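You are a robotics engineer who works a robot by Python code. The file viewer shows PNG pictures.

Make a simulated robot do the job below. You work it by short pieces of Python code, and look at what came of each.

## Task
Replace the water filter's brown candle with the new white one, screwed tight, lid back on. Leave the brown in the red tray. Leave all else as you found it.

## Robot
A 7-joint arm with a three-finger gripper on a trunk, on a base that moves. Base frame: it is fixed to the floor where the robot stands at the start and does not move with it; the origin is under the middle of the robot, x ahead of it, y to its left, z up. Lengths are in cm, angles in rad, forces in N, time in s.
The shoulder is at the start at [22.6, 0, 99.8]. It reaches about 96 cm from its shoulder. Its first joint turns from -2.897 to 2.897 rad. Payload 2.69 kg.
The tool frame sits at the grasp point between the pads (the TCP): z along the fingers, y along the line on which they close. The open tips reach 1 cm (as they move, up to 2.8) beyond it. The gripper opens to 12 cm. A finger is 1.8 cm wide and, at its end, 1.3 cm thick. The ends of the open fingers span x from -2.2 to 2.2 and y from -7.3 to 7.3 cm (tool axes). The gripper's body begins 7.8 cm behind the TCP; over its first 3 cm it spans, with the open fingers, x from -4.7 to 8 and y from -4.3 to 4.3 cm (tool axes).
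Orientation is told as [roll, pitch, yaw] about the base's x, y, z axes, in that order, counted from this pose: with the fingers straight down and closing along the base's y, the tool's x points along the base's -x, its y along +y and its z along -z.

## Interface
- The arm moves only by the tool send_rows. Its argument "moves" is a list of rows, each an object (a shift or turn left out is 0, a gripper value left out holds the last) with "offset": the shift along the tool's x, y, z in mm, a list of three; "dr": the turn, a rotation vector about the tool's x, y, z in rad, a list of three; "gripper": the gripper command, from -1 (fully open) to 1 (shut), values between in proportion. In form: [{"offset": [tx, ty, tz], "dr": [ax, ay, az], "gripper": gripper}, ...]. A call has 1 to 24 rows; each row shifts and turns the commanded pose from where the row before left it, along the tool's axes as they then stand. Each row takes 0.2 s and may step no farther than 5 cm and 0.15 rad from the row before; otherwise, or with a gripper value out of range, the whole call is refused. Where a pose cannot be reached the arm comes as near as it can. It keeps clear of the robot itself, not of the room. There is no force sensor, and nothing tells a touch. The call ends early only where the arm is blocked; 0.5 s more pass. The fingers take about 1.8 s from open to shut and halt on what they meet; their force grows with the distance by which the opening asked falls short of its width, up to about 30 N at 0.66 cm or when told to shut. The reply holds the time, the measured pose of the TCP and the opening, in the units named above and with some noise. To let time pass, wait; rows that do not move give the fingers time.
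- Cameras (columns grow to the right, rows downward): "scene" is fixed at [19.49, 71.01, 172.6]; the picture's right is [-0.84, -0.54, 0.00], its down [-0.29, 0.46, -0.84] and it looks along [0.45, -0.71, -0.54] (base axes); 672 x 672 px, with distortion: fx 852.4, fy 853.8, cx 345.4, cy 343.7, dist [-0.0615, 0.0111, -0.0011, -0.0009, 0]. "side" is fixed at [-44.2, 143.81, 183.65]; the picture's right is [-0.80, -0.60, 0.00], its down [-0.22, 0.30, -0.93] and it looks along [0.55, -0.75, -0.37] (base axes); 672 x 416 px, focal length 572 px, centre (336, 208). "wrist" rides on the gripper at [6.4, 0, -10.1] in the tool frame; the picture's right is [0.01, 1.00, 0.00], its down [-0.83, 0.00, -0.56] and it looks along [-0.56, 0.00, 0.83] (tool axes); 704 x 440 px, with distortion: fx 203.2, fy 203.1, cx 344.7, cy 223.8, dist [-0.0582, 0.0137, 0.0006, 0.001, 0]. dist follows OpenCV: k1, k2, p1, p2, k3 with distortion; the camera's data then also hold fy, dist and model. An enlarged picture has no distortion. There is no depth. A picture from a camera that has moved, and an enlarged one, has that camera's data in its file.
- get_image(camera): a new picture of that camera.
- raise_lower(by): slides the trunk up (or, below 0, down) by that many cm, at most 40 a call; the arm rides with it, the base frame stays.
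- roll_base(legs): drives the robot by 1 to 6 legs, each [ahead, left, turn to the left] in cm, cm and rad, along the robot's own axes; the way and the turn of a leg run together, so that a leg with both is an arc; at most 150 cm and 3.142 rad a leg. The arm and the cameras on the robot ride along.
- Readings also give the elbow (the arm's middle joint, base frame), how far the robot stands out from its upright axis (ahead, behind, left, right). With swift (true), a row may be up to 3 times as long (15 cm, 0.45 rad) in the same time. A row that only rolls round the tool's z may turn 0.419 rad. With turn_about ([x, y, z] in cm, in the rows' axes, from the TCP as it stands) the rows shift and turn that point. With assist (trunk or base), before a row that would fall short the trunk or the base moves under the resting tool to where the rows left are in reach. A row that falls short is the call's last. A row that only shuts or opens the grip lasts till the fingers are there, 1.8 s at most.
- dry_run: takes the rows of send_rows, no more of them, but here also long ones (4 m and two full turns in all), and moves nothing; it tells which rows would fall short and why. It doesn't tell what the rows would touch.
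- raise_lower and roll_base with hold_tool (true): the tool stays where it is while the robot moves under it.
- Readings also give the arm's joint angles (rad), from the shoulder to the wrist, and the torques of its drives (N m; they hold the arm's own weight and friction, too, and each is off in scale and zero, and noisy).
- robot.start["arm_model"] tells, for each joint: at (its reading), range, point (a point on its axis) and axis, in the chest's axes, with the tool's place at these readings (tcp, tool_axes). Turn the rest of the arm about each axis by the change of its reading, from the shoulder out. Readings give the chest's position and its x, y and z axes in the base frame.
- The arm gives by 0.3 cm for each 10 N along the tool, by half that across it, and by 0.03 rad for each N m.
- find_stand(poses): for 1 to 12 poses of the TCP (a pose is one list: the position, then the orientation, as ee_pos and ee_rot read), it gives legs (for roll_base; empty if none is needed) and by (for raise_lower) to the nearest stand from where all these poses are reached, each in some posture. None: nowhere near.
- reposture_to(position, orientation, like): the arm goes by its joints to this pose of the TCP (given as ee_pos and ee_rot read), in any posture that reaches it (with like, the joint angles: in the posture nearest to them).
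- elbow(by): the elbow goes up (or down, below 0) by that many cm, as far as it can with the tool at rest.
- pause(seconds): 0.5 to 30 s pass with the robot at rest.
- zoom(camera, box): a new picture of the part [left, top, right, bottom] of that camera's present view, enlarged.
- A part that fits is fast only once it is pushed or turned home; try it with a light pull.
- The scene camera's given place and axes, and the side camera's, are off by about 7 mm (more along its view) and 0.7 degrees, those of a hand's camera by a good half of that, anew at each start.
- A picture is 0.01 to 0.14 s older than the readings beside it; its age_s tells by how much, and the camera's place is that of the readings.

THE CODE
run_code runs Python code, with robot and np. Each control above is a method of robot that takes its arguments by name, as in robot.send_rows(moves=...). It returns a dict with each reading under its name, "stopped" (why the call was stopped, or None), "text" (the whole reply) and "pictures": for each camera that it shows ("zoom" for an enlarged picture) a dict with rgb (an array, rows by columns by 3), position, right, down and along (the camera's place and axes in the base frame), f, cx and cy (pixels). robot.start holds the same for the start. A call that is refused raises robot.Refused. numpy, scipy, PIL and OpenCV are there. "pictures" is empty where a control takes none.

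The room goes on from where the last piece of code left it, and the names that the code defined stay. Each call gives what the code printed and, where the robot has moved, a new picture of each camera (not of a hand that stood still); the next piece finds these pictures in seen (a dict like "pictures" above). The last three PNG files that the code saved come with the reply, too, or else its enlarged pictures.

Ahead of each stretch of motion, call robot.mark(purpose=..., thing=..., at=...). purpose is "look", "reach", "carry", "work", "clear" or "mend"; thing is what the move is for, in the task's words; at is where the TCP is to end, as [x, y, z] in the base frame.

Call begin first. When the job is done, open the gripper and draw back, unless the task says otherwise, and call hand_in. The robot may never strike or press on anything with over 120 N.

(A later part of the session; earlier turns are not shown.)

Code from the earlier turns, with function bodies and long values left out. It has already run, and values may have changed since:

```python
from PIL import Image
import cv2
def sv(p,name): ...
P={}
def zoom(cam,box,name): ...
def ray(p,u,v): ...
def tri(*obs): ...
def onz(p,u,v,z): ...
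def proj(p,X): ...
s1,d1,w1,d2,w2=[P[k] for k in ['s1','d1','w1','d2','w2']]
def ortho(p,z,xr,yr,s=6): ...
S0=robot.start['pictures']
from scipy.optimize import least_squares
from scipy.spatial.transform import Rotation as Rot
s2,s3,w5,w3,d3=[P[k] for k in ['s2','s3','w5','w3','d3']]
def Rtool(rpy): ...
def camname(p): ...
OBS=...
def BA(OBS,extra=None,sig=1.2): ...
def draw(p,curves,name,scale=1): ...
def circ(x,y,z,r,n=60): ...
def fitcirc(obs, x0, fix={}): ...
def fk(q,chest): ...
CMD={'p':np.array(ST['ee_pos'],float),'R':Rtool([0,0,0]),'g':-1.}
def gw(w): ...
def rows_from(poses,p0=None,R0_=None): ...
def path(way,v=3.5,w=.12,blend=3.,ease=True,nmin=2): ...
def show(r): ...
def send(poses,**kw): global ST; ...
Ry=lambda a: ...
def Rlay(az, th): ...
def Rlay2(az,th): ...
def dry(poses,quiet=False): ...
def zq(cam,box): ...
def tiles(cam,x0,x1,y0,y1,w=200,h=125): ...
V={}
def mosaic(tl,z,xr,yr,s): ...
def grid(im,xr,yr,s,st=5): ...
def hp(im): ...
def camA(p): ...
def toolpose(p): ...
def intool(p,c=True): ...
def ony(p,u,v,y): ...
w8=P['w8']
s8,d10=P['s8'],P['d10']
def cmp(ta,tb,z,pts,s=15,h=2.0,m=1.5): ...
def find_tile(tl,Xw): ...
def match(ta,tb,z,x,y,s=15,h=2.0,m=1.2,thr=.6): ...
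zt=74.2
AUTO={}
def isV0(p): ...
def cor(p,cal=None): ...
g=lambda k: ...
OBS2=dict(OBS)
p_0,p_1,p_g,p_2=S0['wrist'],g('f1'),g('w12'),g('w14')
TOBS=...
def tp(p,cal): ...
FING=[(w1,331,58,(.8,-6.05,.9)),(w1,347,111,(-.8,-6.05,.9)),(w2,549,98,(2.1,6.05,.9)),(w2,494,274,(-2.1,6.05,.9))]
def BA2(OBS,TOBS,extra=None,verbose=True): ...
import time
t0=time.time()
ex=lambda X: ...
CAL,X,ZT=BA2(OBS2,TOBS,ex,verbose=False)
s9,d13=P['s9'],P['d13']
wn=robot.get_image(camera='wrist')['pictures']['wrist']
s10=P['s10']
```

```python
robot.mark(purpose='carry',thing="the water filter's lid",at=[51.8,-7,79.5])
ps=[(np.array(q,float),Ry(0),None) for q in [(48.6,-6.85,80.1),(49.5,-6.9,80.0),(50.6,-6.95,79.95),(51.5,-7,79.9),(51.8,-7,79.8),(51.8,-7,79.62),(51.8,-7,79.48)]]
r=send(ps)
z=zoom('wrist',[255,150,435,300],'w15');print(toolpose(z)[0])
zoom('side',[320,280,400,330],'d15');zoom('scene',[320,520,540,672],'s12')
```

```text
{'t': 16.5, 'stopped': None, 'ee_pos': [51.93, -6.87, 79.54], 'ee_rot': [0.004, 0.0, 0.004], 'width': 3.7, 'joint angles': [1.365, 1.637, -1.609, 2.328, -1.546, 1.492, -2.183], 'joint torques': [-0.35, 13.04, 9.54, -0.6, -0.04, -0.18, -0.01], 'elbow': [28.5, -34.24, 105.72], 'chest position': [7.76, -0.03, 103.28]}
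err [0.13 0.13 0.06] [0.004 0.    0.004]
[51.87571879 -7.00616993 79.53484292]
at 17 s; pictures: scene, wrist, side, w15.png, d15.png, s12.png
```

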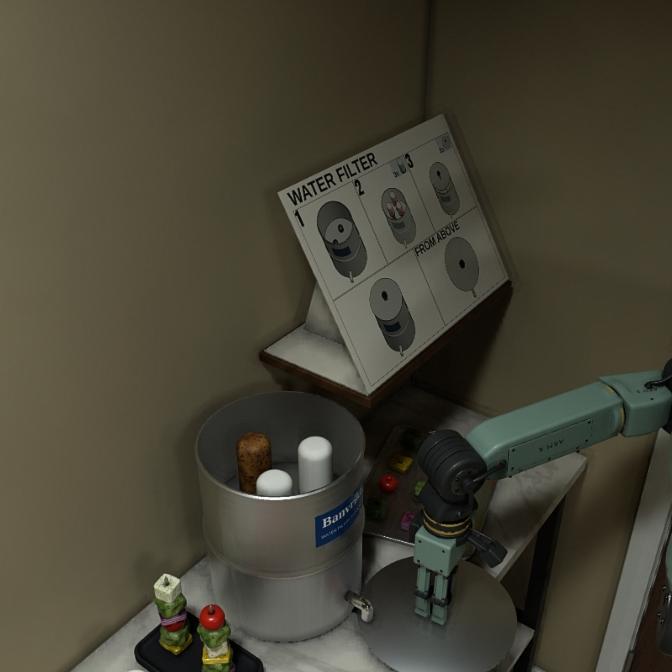

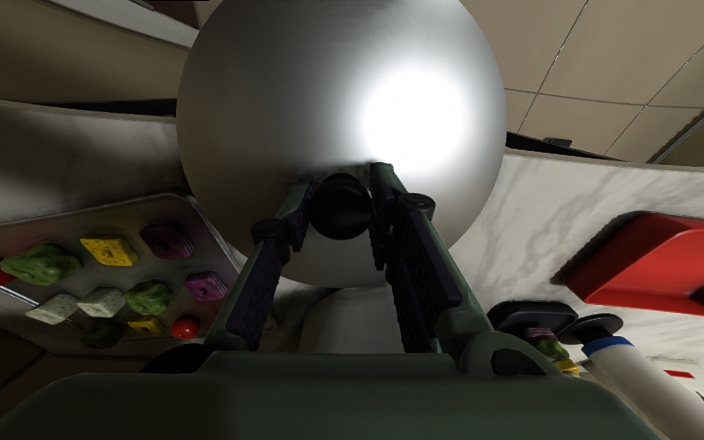

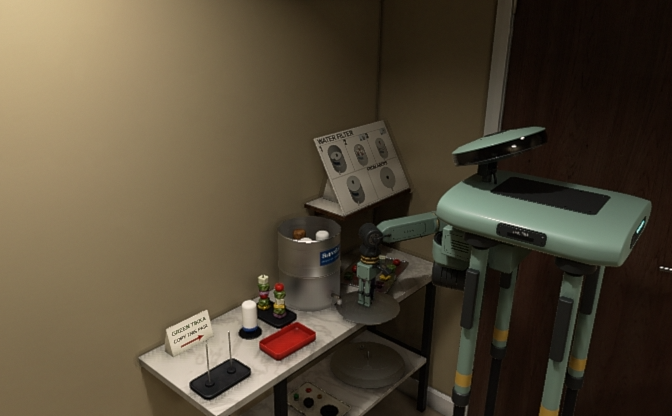

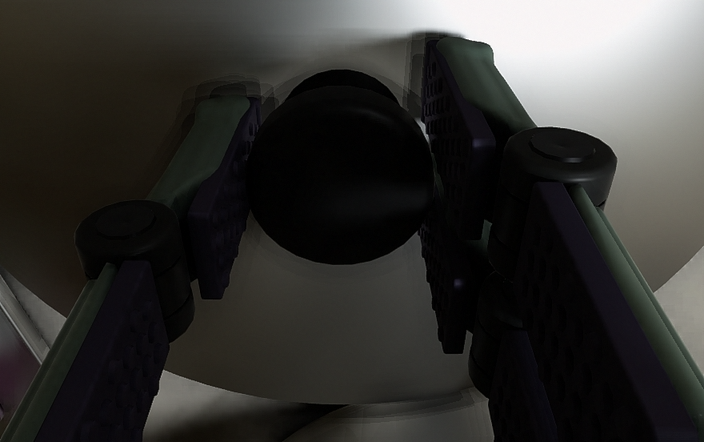

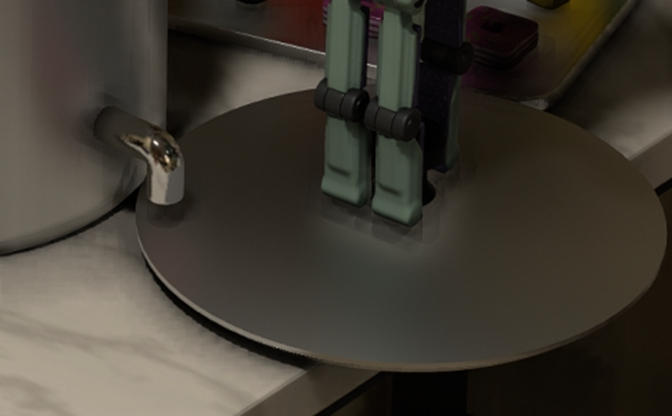

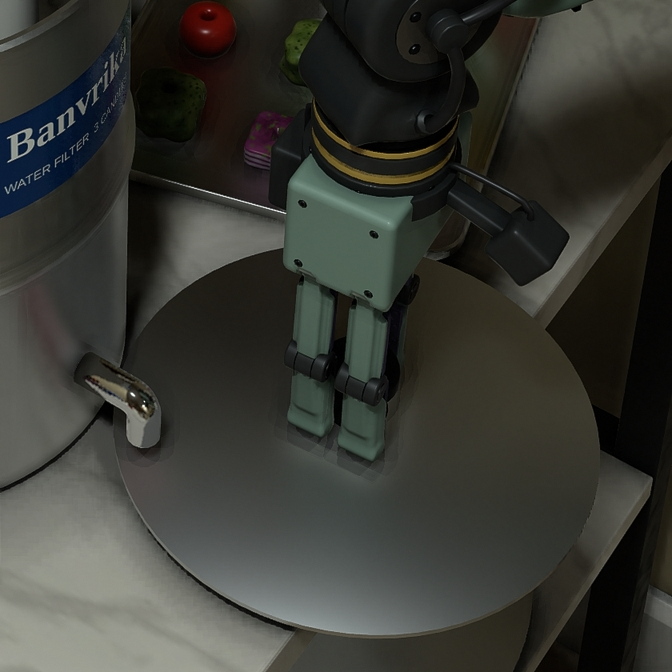

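```python
robot.mark(purpose='clear',thing="the water filter's lid",at=[51.8,-7,79.4])
q=np.array([51.8,-7,79.36])
r=send([(q,Ry(0),1.),(q,Ry(0),gw(3.6)),(q,Ry(0),gw(4.4)),(q,Ry(0),gw(5.4)),(q,Ry(0),gw(6.0))])
z=zoom('wrist',[255,150,435,300],'w16');print(toolpose(z)[0])
zoom('side',[320,280,400,330],'d16')
zoom('scene',[225,420,345,510],'s13');zoom('side',[285,220,335,250],'d17')
```

```text
{'t': 18.0, 'stopped': None, 'ee_pos': [51.79, -6.96, 79.3], 'ee_rot': [0.004, -0.002, 0.004], 'width': 5.99, 'joint angles': [1.367, 1.637, -1.613, 2.332, -1.55, 1.491, -2.182], 'joint torques': [0.17, 12.85, 8.73, -0.78, 0.07, -0.11, 0.01], 'elbow': [28.59, -34.74, 105.74], 'chest position': [7.74, -0.03, 103.29]}
err [-0.01  0.04 -0.06] [ 0.004 -0.002  0.004]
[51.71818622 -7.09838256 79.45904168]
at 18 s; pictures: scene, wrist, side, d16.png, s13.png, d17.png
```

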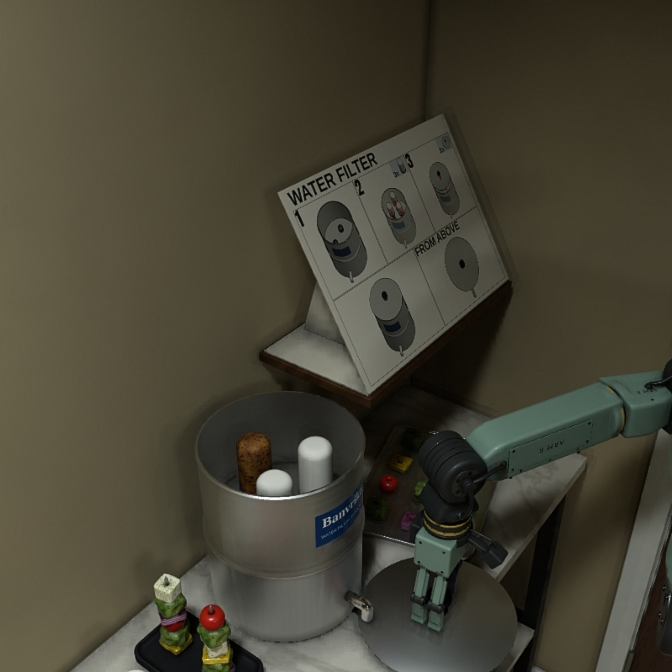

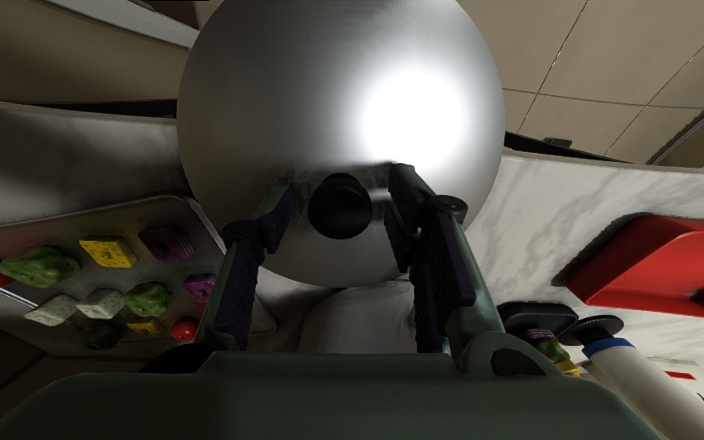

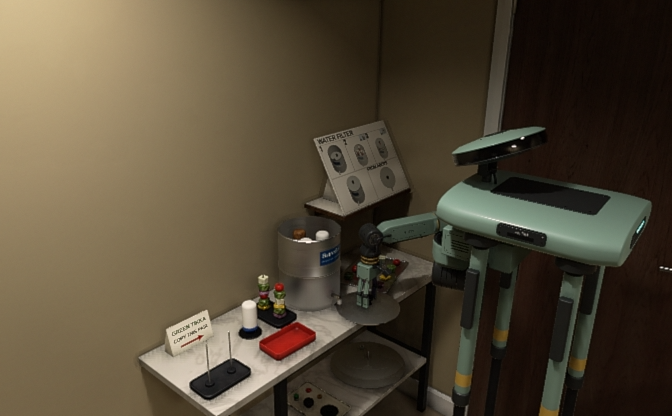

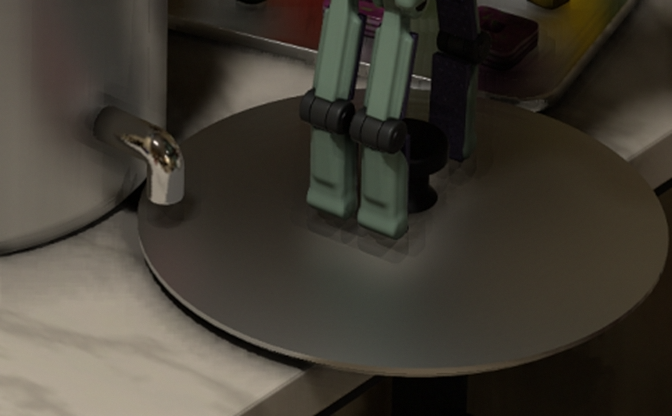

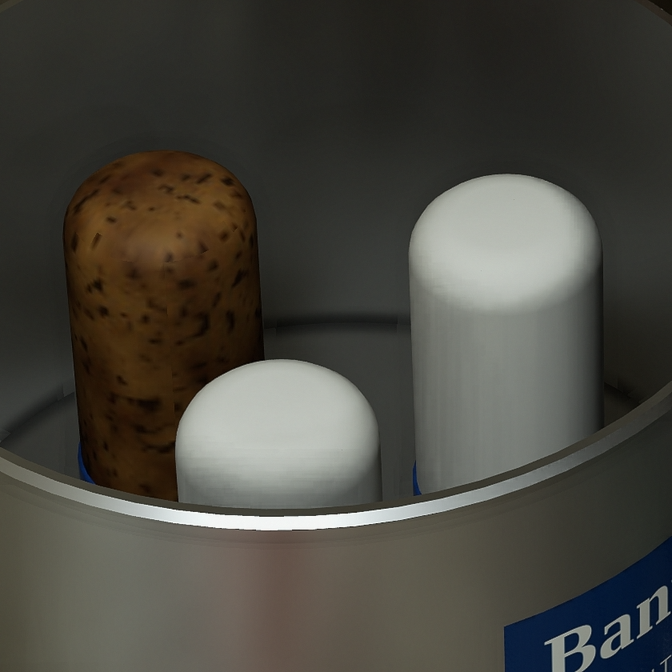

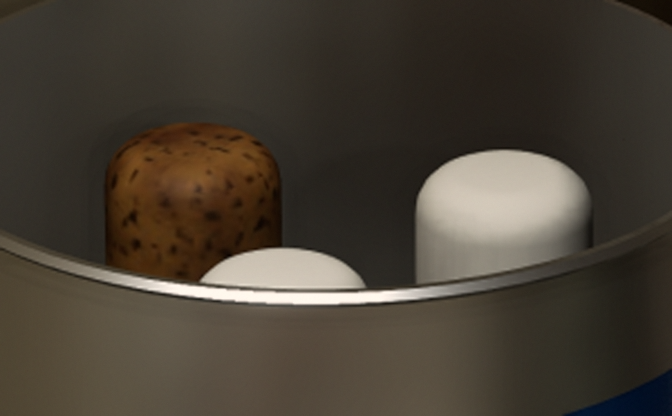

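```python
s13,d17=P['s13'],P['d17']
def candle_pts(x,y,ztop,R=2.25,rc=1.25,L=9.5):
    cs=[]
    for a in np.linspace(0,np.pi/2,5): cs.append(circ(x,y,ztop-rc+rc*np.sin(a),R-rc+rc*np.cos(a),40))
    cs.append(circ(x,y,ztop-L,R,40));return cs
def sil_res(p,pts,x,y,ztop,R,rc):
    # distance of each ray from the surface of a round-topped cylinder (0 on the outline)
    out=[]
    for u,v in pts:
        o,d=ray(cor(p),u,v);t0=(np.array([x,y,ztop-3])-o)@d;t=t0+np.linspace(-8,8,801);q=o+t[:,None]*d
        a=np.hypot(q[:,0]-x,q[:,1]-y)-(R-rc);b=q[:,2]-(ztop-rc)
        sd=np.hypot(np.maximum(a,0),np.maximum(b,0))+np.minimum(np.maximum(a,b),0)-rc
        out.append(sd.min())
    return out
SIL={'b':[(s13,[(63,240),(76,440),(257,225),(264,350),(160,150),(100,167),(220,166),(75,197),(248,197)]),(d17,[(105,200),(106,255),(281,190),(282,240),(193,122),(135,135),(252,135),(113,157),(274,157)])],
'r':[(s13,[(409,255),(416,450),(603,260),(603,420),(507,174),(450,188),(565,190),(420,218),(594,222)]),(d17,[(416,215),(416,275),(593,215),(593,243),(504,150),(445,163),(565,164)])],
'f':[(s13,[(176,440),(178,495),(380,435),(382,495),(278,359),(220,373),(340,375),(186,405),(370,407)]),(d17,[(283,247),(230,258),(340,260),(204,278),(362,281)])]}
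def res(x):
    cx,cy,rad,a0,zt,R,rc=x;r=[]
    for i,k in enumerate('bfr'):
        a=a0+i*2*np.pi/3
        for p,pts in SIL[k]: r+=sil_res(p,pts,cx+rad*np.cos(a),cy+rad*np.sin(a),zt,R,rc)
    return np.r_[r,(cx-74.15)*.3,(cy+1.25)*.3]
s=least_squares(res,[74.1,-1.3,5.4,0,99,2.25,1.2]);print(s.x.round(3),np.abs(s.fun).max())
cx,cy,rad,a0,zc,Rc,rc=s.x
CAN={k:np.array([cx+rad*np.cos(a0+i*2*np.pi/3),cy+rad*np.sin(a0+i*2*np.pi/3),zc]) for i,k in enumerate('bfr')};print(CAN)
# wall: back edge of the table
print('wall',[onz(cor(w2),u,v,74).tolist() for u,v in [(180,343),(300,350),(420,357)]],[onz(cor(P['f2']),u,v,74).tolist() for u,v in [(50,258),(240,270)]])
print('shelf back',onz(cor(s2),80,303,103.9))
# new candle
def res2(x): return sil_res(P['d6'],[(271,115),(278,250),(387,110),(392,240),(328,65),(292,75),(366,75)],*x)+sil_res(P['w7'],[(292,215),(318,330),(414,195),(448,300),(386,378),(340,365),(436,358)],*x)+sil_res(P['w12'] if False else P['w7'],[(305,275),(432,250)],*x)
s=least_squares(res2,[74.4,29.4,86,2.25,1.2]);print('new',s.x.round(2),np.abs(s.fun).max());NEW=s.x
```

```text
[ 7.4034e+01 -1.1300e+00  4.9840e+00 -8.1000e-02  9.9608e+01  2.3860e+00
  1.3510e+00] 0.09078153317497639
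{'b': array([79.0009127 , -1.53268541, 99.60831154]), 'f': array([71.89923021,  3.37368144, 99.60831154]), 'r': array([71.20103312, -5.22973944, 99.60831154])}
wall [[88.93, 8.97, 74.0], [90.04, 23.64, 74.0], [91.17, 38.61, 74.0]] [[89.26, 12.59, 74.0], [90.54, 30.78, 74.0]]
shelf back [ 87.08 -14.22 103.9 ]
new [74.72 29.57 85.64  2.39  1.28] 0.0537933118934526
at 18 s; pictures: none, as the robot has not moved
```

```python
D=np.radians
bx,by=79.05,-1.55
ps=path([((52,-6.8,88),Ry(D(-10)),gw(6.2)),((55,-5,106),Ry(D(-55)),None),((69,-2.5,108),Ry(D(-105)),None),((bx,by,105),Ry(D(-138)),None)],v=4,w=.13,blend=5)
for p,R,_ in ps: print(p.round(1),end=' ')
print(len(ps))
ext=[(np.array([bx,by,96.6]),Ry(D(-138)),None),(np.array([bx,by,96.6]),Ry(D(-60)),None),(np.array([bx,by,96.6]),Ry(D(18)),None),(np.array([bx,by,112]),Ry(D(18)),None)]
r=dry(ps[:20]+ext)
if 'would fall short' not in r:
    robot.mark(purpose='reach',thing='the brown candle',at=[bx,by,96.6])
    r=send(ps)
    z=zoom('wrist',[235,110,455,290],'w17');print(toolpose(z)[0])
    draw(z,candle_pts(bx,by,99.6,2.39,1.3),'a.png')
```

```text
[51.8 -7.  80.7] [51.9 -6.9 83.6] [52.1 -6.8 86.8] [52.4 -6.6 90. ] [52.9 -6.3 93.4] [53.4 -6.  96.3] [53.9 -5.7 99.1] [ 54.3  -5.4 101.8] [ 55.1  -5.1 103.8] [ 56.4  -4.8 105.3] [ 58.1  -4.5 106.3] [ 60.3  -4.1 106.8] [ 62.3  -3.7 107. ] [ 64.3  -3.3 107.3] [ 66.4  -3.  107.5] [ 68.6  -2.7 107.5] [ 70.7  -2.4 107.3] [ 72.7  -2.2 106.9] [ 74.9  -1.9 106.2] [ 77.1  -1.7 105.6] [ 78.4  -1.6 105.2] [ 79.   -1.6 105. ] 22
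would fall short: row 24 (row 24: joint 6, 7 at its end (1 is at the shoulder); short by 1.1 cm and 0.0 rad; another posture of the arm reaches the last pose; with assist the robot looks for a place from which the rows are in reac
at 18 s; pictures: scene, wrist, side
```

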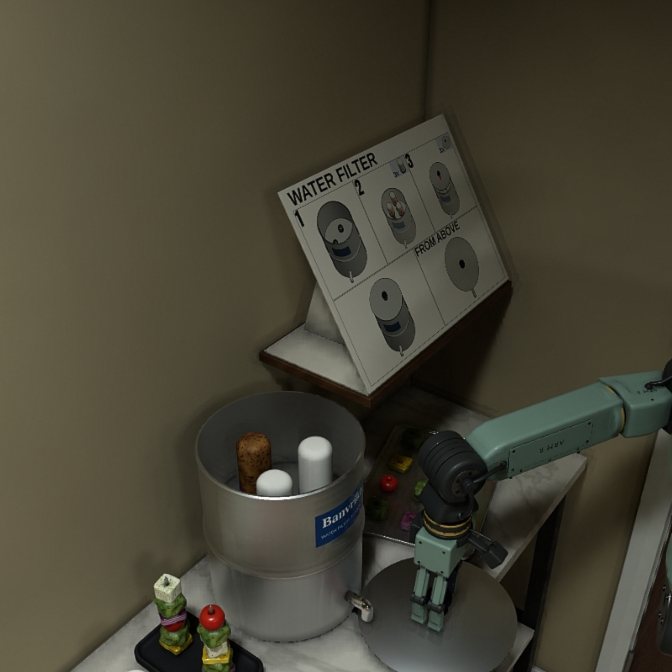

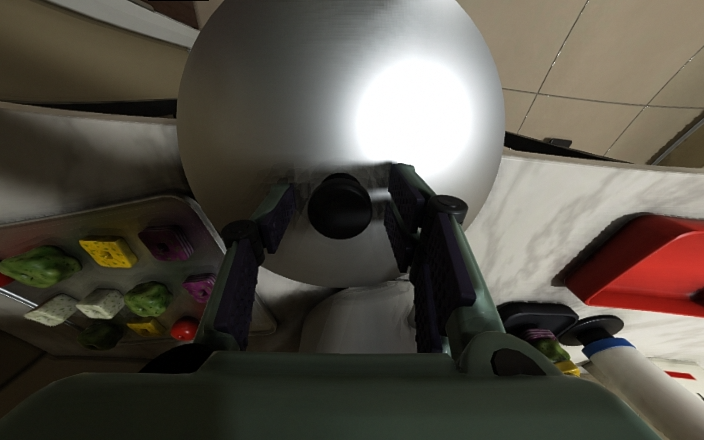

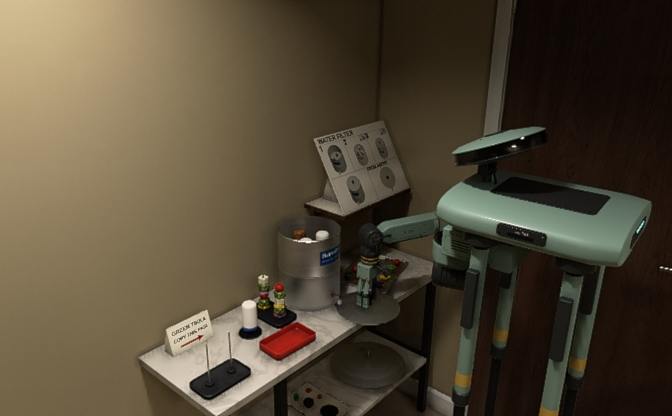

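```python
def intool2(p,pw):
    t,R=tp(pw,CAL);q=dict(cor(p));q['position']=R.T@(q['position']-t)
    for k in ('right','down','along'): q[k]=R.T@q[k]
    return q
a,b,c,d=intool2(P['s7'],p_g),intool2(P['s9'],p_2),intool2(P['s12'],P['w15']),intool2(P['d13'],p_2)
print('outer',tri((a,400,203),(b,648,268),(c,569,236),(d,618,46)))
print('bottom',tri((a,325,282),(b,603,312),(c,521,285),(d,586,77)))
print('near',tri((a,343,213),(b,617,265),(c,538,238)))
print('top',tri((a,350,148),(b,622,230),(c,540,198)))
print('rear box',[ony(c,270,195,y) for y in (-4,-2,0,2)],[ony(c,272,135,y) for y in (-4,-2,0,2)])
```

```text
outer (array([  8.56,  -0.95, -11.78]), [0.05, 0.17, 0.16, 0.05])
bottom (array([  7.43,   0.91, -10.  ]), [0.1, 0.02, 0.05, 0.11])
near (array([  7.37,  -0.26, -11.65]), [0.23, 0.04, 0.18])
top (array([  7.12,  -0.89, -13.21]), [0.15, 0.12, 0.22])
rear box [[-7.03, -4.0, -3.53], [-6.09, -2.0, -5.75], [-5.14, 0.0, -7.96], [-4.19, 2.0, -10.18]] [[-7.12, -4.0, -7.41], [-6.17, -2.0, -9.54], [-5.22, 0.0, -11.66], [-4.27, 2.0, -13.78]]
at 18 s; pictures: none, as the robot has not moved
```

```python
ps=path([((52,-6.8,88),Ry(D(-12)),gw(6.2)),((55,-5,106),Ry(D(-62)),None),((69,-2.5,108),Ry(D(-115)),None),((bx,by,104.5),Ry(D(-148)),None)],v=4,w=.135,blend=5)
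print(len(ps))
r=dry(ps)
if 'would fall short' not in r:
    robot.mark(purpose='reach',thing='the brown candle',at=[bx,by,96.6])
    r=send(ps)
    z=zoom('wrist',[235,110,455,290],'w17');print(toolpose(z)[0])
    draw(z,candle_pts(bx,by,99.6,2.39,1.3),'a.png')
```

```text
22
every row is in reach
{'t': 22.8, 'stopped': None, 'ee_pos': [79.06, -1.51, 104.54], 'ee_rot': [-0.006, -0.004, -2.586], 'width': 6.18, 'joint angles': [0.574, 2.025, -1.597, 1.012, -1.162, 1.789, -0.079], 'joint torques': [0.6, 22.22, 7.63, -3.37, -0.16, -0.18, 0.06], 'elbow': [46.73, -14.65, 119.43], 'chest position': [7.76, -0.02, 103.31]}
err [0.01 0.04 0.04] [ 0.003  0.007 -0.003]
[ 79.00468071  -1.45363316 104.65373155]
at 23 s; pictures: scene, wrist, side, w17.png, a.png
```

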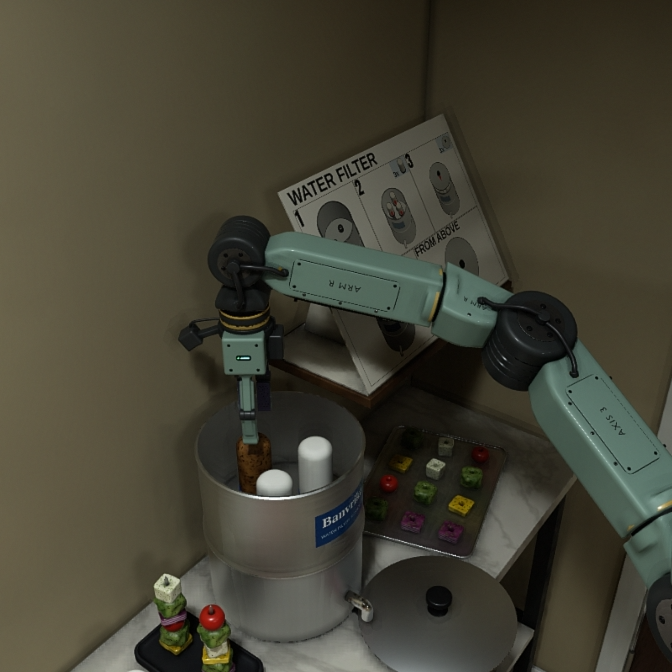

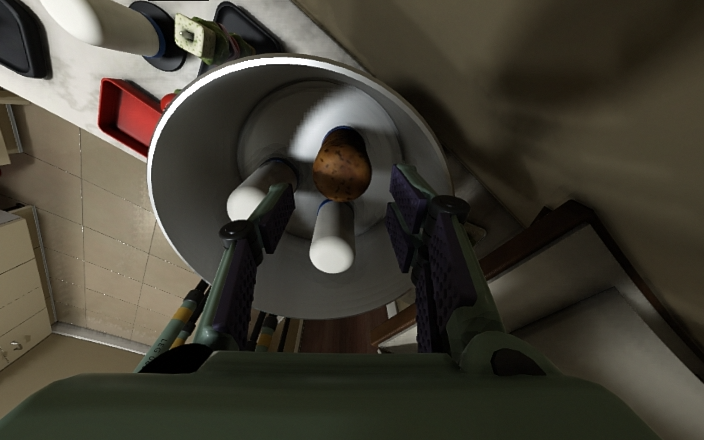

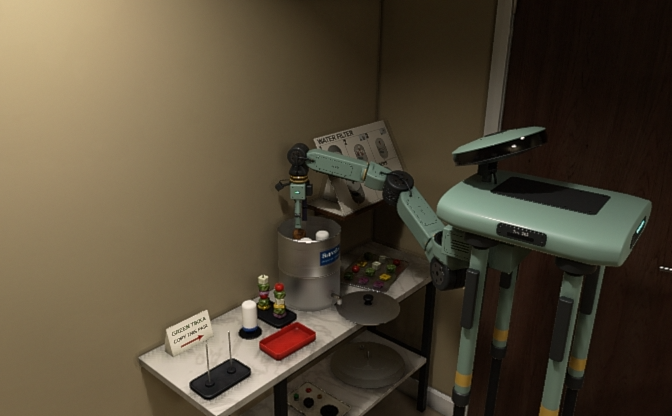

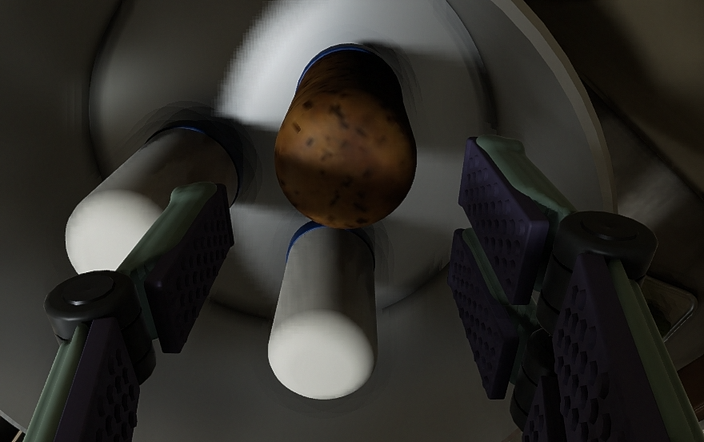

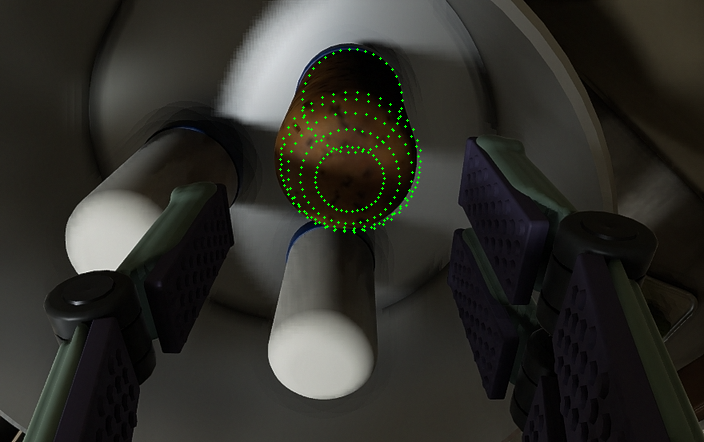

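```python
w17=P['w17']
SIL['b'].append((w17,[(275,160),(417,165),(346,229),(297,210),(397,209),(291,105),(405,100)]))
SIL['r'].append((w17,[(268,352),(376,352),(321,399),(283,385),(361,385),(280,292),(374,285)]))
SIL['f'].append((w17,[(65,232),(78,200),(120,166),(76,270)]))
def res(x):
    cx,cy,rad,a0,zt,R,rc=x;r=[]
    for i,k in enumerate('bfr'):
        a=a0+i*2*np.pi/3
        for p,pts in SIL[k]: r+=list(np.array(sil_res(p,pts,cx+rad*np.cos(a),cy+rad*np.sin(a),zt,R,rc))*(2 if p is w17 else 1))
    return np.r_[r]
s=least_squares(res,[74.1,-1.3,5.,-.08,99.6,2.39,1.3]);print(s.x.round(3),np.abs(s.fun).max())
cx,cy,rad,a0,zc,Rc,rc=s.x
CAN={k:np.array([cx+rad*np.cos(a0+i*2*np.pi/3),cy+rad*np.sin(a0+i*2*np.pi/3),zc]) for i,k in enumerate('bfr')};print(CAN)
s=least_squares(lambda x:sum([sil_res(p,pts,*x,Rc,rc) for p,pts in SIL['b']],[]),CAN['b']);print(s.x,np.round(s.fun,2))
wn=seen['wrist']
print('rim',fitcirc([(s10,300,400),(s10,33,225),(s10,100,347),(s10,200,388),(s10,500,357),(s10,606,210),(s10,320,37),(s10,150,78),(s10,500,75),(wn,147,175),(wn,280,56),(wn,200,76),(wn,170,104),(wn,360,70),(wn,180,260),(w17,590,115),(w17,530,15),(w17,618,200)],[74,-1.2,101.5,11.5]))
```

```text
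[ 7.3996e+01 -9.8900e-01  5.0260e+00 -8.9000e-02  9.9770e+01  2.4280e+00
  1.6550e+00] 0.259866262840331
{'b': array([79.00235468, -1.43667114, 99.77040417]), 'f': array([71.88062422,  3.57042204, 99.77040417]), 'r': array([71.10521956, -5.10072404, 99.77040417])}
[78.9793048  -1.47580781 99.73241087] [-0.06  0.03 -0.01 -0.01  0.    0.04  0.01 -0.05 -0.01 -0.07 -0.07 -0.02
 -0.01 -0.03  0.03  0.05  0.01  0.06  0.03 -0.03 -0.09 -0.02 -0.05  0.07
  0.09]
rim (array([ 73.99,  -0.93, 101.72,  11.37]), array([-0.12, -0.15, -0.02, -0.13,  0.16,  0.04, -0.05, -0.07, -0.21,
       -0.07,  0.01,  0.07,  0.01,  0.15,  0.15,  0.01,  0.07,  0.15]))
at 23 s; pictures: none, as the robot has not moved
```

```python
bx,by=79.02,-1.5
robot.mark(purpose='reach',thing='the brown candle',at=[bx,by,96.7])
q=np.array([bx,by,96.7])
ps=path([(q,None,None)],v=2.2)
r=send(ps+[(q,CMD['R'],1.)])
z=zoom('wrist',[235,130,455,310],'w18');print(toolpose(z)[0])
zoom('scene',[195,395,315,515],'s14');REF=zq('scene',[190,480,400,660])
```

```text
{'t': 25.5, 'stopped': None, 'ee_pos': [79.04, -1.48, 96.83], 'ee_rot': [-0.002, -0.002, -2.585], 'width': 4.85, 'joint angles': [0.635, 1.936, -1.632, 1.176, -1.21, 1.656, -0.012], 'joint torques': [-1.08, 20.97, 9.15, -2.52, 0.59, 0.04, 0.07], 'elbow': [47.1, -17.31, 116.3], 'chest position': [7.75, -0.04, 103.31]}
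err [0.02 0.02 0.13] [ 0.001  0.003 -0.002]
[78.97895501 -1.45126846 96.72795663]
at 26 s; pictures: scene, wrist, side, w18.png, s14.png
```

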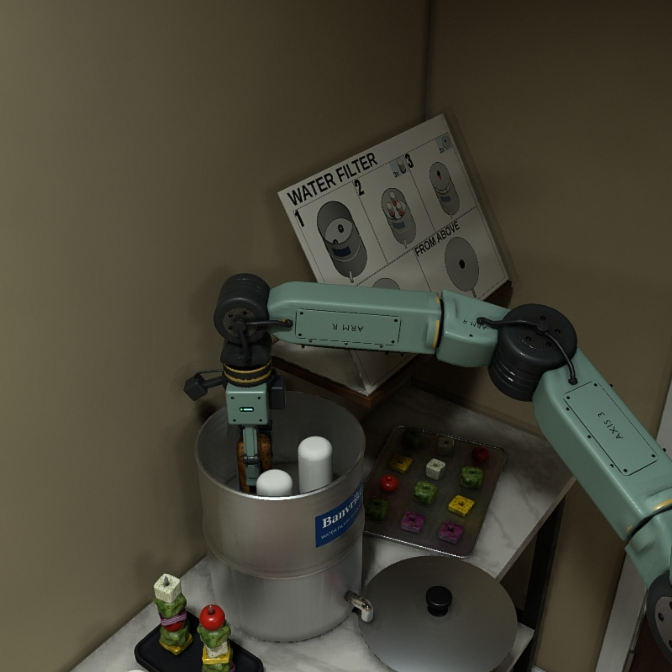

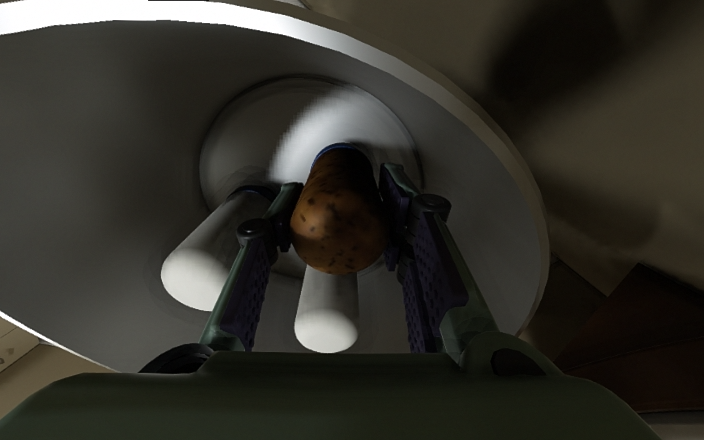

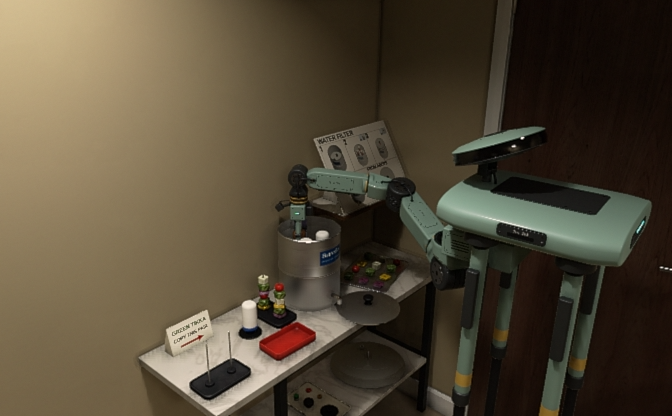

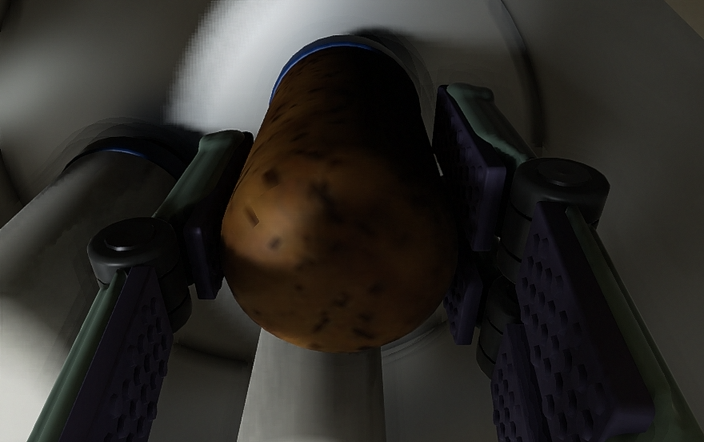

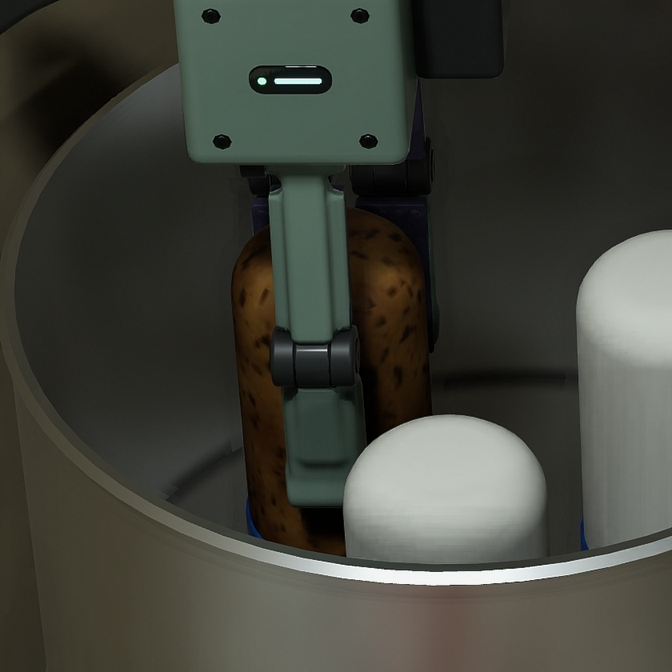

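```python
YAW=[D(-148)]
def roll(to,w=.28,dz=0.,g=None,start=True,end=True):
    a0=YAW[0];d=to-a0;n=int(np.ceil(abs(d)/w))+int(start)+int(end)-(1 if start and end else 0)
    sp=np.ones(n)
    if start and n>2: sp[0]=.4
    if end and n>2: sp[-1]=.45
    s=np.cumsum(sp)/sp.sum();out=[]
    for t in s: out.append((CMD['p']+[0,0,dz*(1 if w>.15 else t)],Ry(a0+d*t),g))
    return out
def sroll(to,**k):
    r=send(roll(to,**k));YAW[0]=to;return r
def shift(a,b):
    A=hp(a['rgb']);B=hp(b['rgb']);return cv2.phaseCorrelate(A,B,cv2.createHanningWindow(A.shape[::-1],cv2.CV_32F))
REFL=zq('scene',[305,495,375,565]);REFT=zq('scene',[335,580,385,630])
def filt():
    print('filter shift px (label, tap):',np.round(shift(REFL,zq('scene',[305,495,375,565]))[0],1),np.round(shift(REFT,zq('scene',[335,580,385,630]))[0],1))
robot.mark(purpose='work',thing='the brown candle',at=[bx,by,96.7])
r=sroll(D(-112),w=.14,dz=.04)
filt()
z=zoom('wrist',[235,130,455,310],'w19');print(toolpose(z)[0])
```

```text
{'t': 27.2, 'stopped': None, 'ee_pos': [79.07, -1.51, 96.85], 'ee_rot': [0.0, -0.003, -1.959], 'width': 4.85, 'joint angles': [0.635, 1.902, -1.581, 1.175, -1.26, 1.689, -0.628], 'joint torques': [-1.17, 20.63, 9.91, -2.37, 0.44, 0.06, -0.04], 'elbow': [46.94, -17.41, 115.16], 'chest position': [7.75, -0.04, 103.31]}
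err [ 0.05 -0.01  0.11] [-0.003  0.001 -0.004]
filter shift px (label, tap): [0.5 0.5] [0.5 0.5]
[79.08359317 -1.32793103 96.80058306]
at 27 s; pictures: scene, wrist, side, w19.png
```

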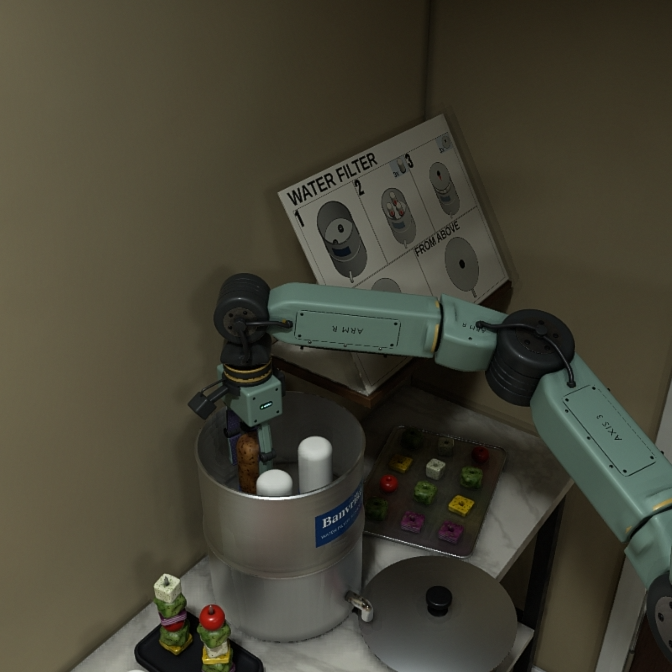

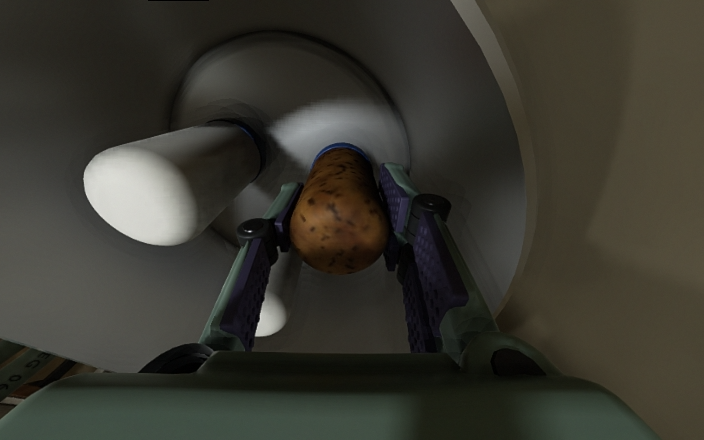

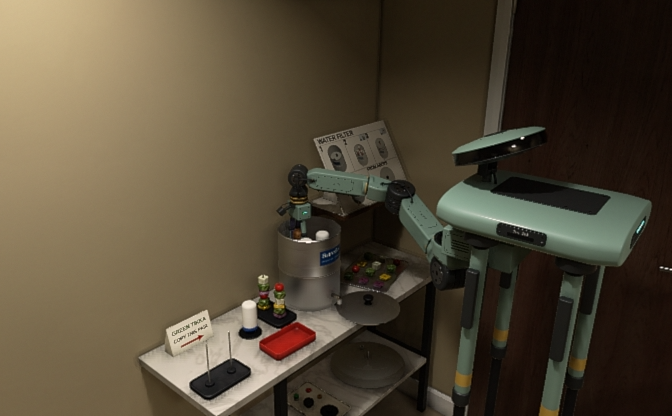

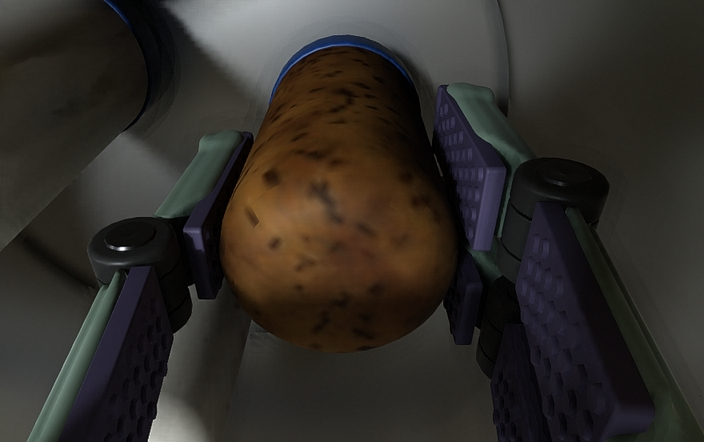

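```python
robot.mark(purpose='work',thing='the brown candle',at=[bx,by,96.9])
r=sroll(D(15),w=.28,dz=.2)
filt()
z=zoom('wrist',[235,130,455,310],'w20');print(toolpose(z)[0])
zoom('scene',[195,395,315,515],'s15')
```

```text
{'t': 29.3, 'stopped': None, 'ee_pos': [79.24, -1.43, 96.84], 'ee_rot': [-0.001, -0.004, 0.258], 'width': 4.85, 'joint angles': [0.632, 1.815, -1.447, 1.178, -1.391, 1.772, -2.822], 'joint torques': [-0.59, 22.12, 9.63, -0.97, 0.64, 1.02, 0.0], 'elbow': [47.68, -17.71, 112.52], 'chest position': [7.79, -0.03, 103.31]}
err [ 0.22  0.07 -0.1 ] [ 0.    -0.004 -0.004]
filter shift px (label, tap): [0.5 0.5] [0.5 0.5]
[79.23181513 -1.5223628  96.89202082]
at 29 s; pictures: scene, wrist, side, w20.png, s15.png
```

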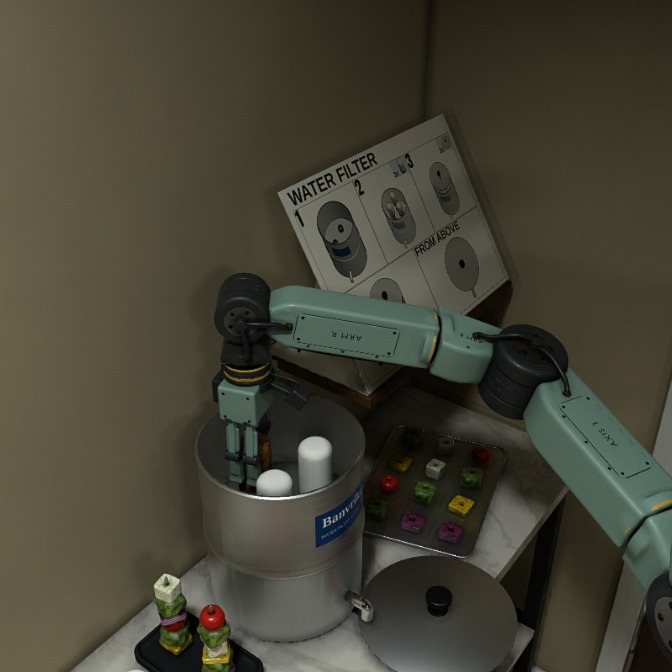

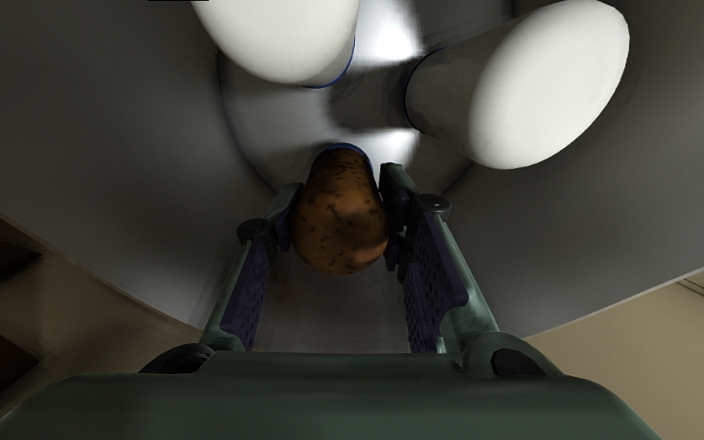

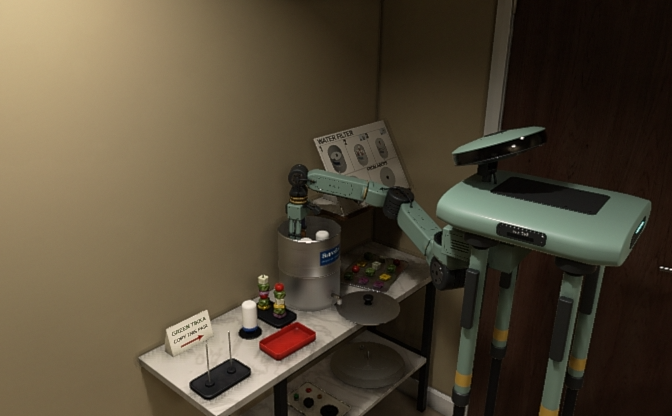

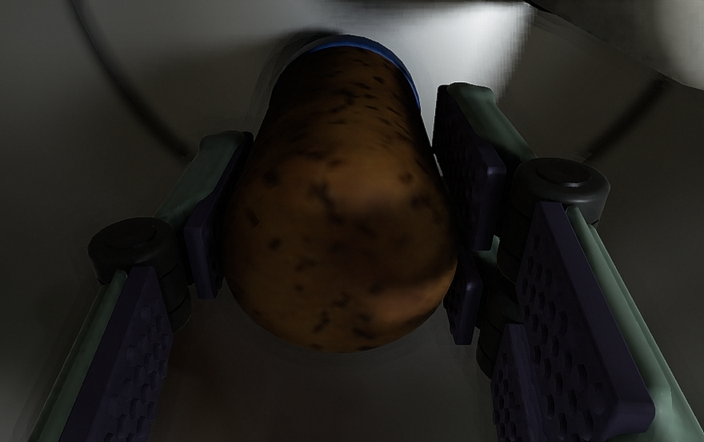

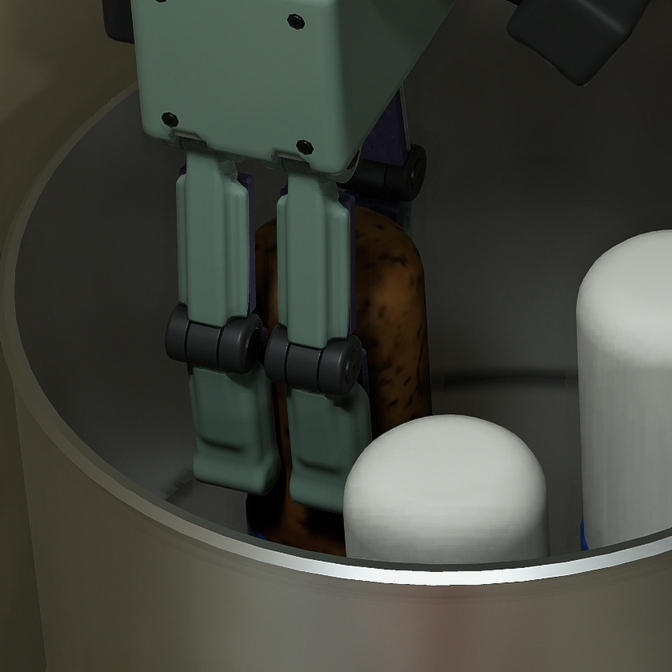

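```python
bx,by=79.1,-1.48
def regrip(to,z,w_open=6.0):
    p=np.array([bx,by,z]);a0=YAW[0]
    ps=[(CMD['p'].copy(),Ry(a0),gw(w_open))]
    d=to-a0;n=int(np.ceil(abs(d)/.4))+1;sp=np.ones(n);sp[0]=.3;sp[-1]=.6;s=np.cumsum(sp)/sp.sum()
    ps+=[(p,Ry(a0+d*t),gw(w_open)) for t in s]
    ps+=[(p,Ry(to),1.)]
    r=send(ps);YAW[0]=to;return r
robot.mark(purpose='work',thing='the brown candle',at=[bx,by,96.9])
r=regrip(D(-148),96.8)
zoom('scene',[195,395,315,515],'s16');z=zoom('wrist',[235,130,455,310],'w21');print(toolpose(z)[0])
r=sroll(D(15),w=.28,dz=.3)
filt()
z=zoom('wrist',[235,130,455,310],'w22');print(toolpose(z)[0])
zoom('scene',[195,395,315,515],'s17')
Image.fromarray(np.vstack([P['w21']['rgb'],P['w22']['rgb']])).save('a.png');Image.fromarray(np.hstack([P['s16']['rgb'],P['s17']['rgb']])).save('b.png')
```

```text
{'t': 33.1, 'stopped': None, 'ee_pos': [79.19, -1.43, 96.97], 'ee_rot': [0.003, -0.002, -2.587], 'width': 4.8, 'joint angles': [0.634, 1.923, -1.613, 1.173, -1.23, 1.672, -0.005], 'joint torques': [-1.18, 21.2, 9.36, -2.49, 0.56, 0.06, 0.03], 'elbow': [47.06, -16.83, 115.6], 'chest position': [7.76, -0.04, 103.31]}
err [0.09 0.05 0.17] [-0.004  0.    -0.004]
[79.19152371 -1.39050245 96.87888018]
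{'t': 35.9, 'stopped': None, 'ee_pos': [79.23, -1.47, 96.97], 'ee_rot': [0.001, -0.005, 0.258], 'width': 4.8, 'joint angles': [0.632, 1.81, -1.436, 1.176, -1.398, 1.778, -2.822], 'joint torques': [-0.17, 24.17, 11.62, -1.84, -0.15, -0.36, -0.03], 'elbow': [47.9, -17.88, 112.34], 'chest position': [7.77, -0.04, 103.31]}
err [ 0.13  0.01 -0.13] [ 0.002 -0.005 -0.004]
filter shift px (label, tap): [0.5 0.5] [0.5 0.5]
[79.06415739 -1.55838211 96.90118476]
at 36 s; pictures: scene, wrist, side, s17.png, a.png, b.png
```

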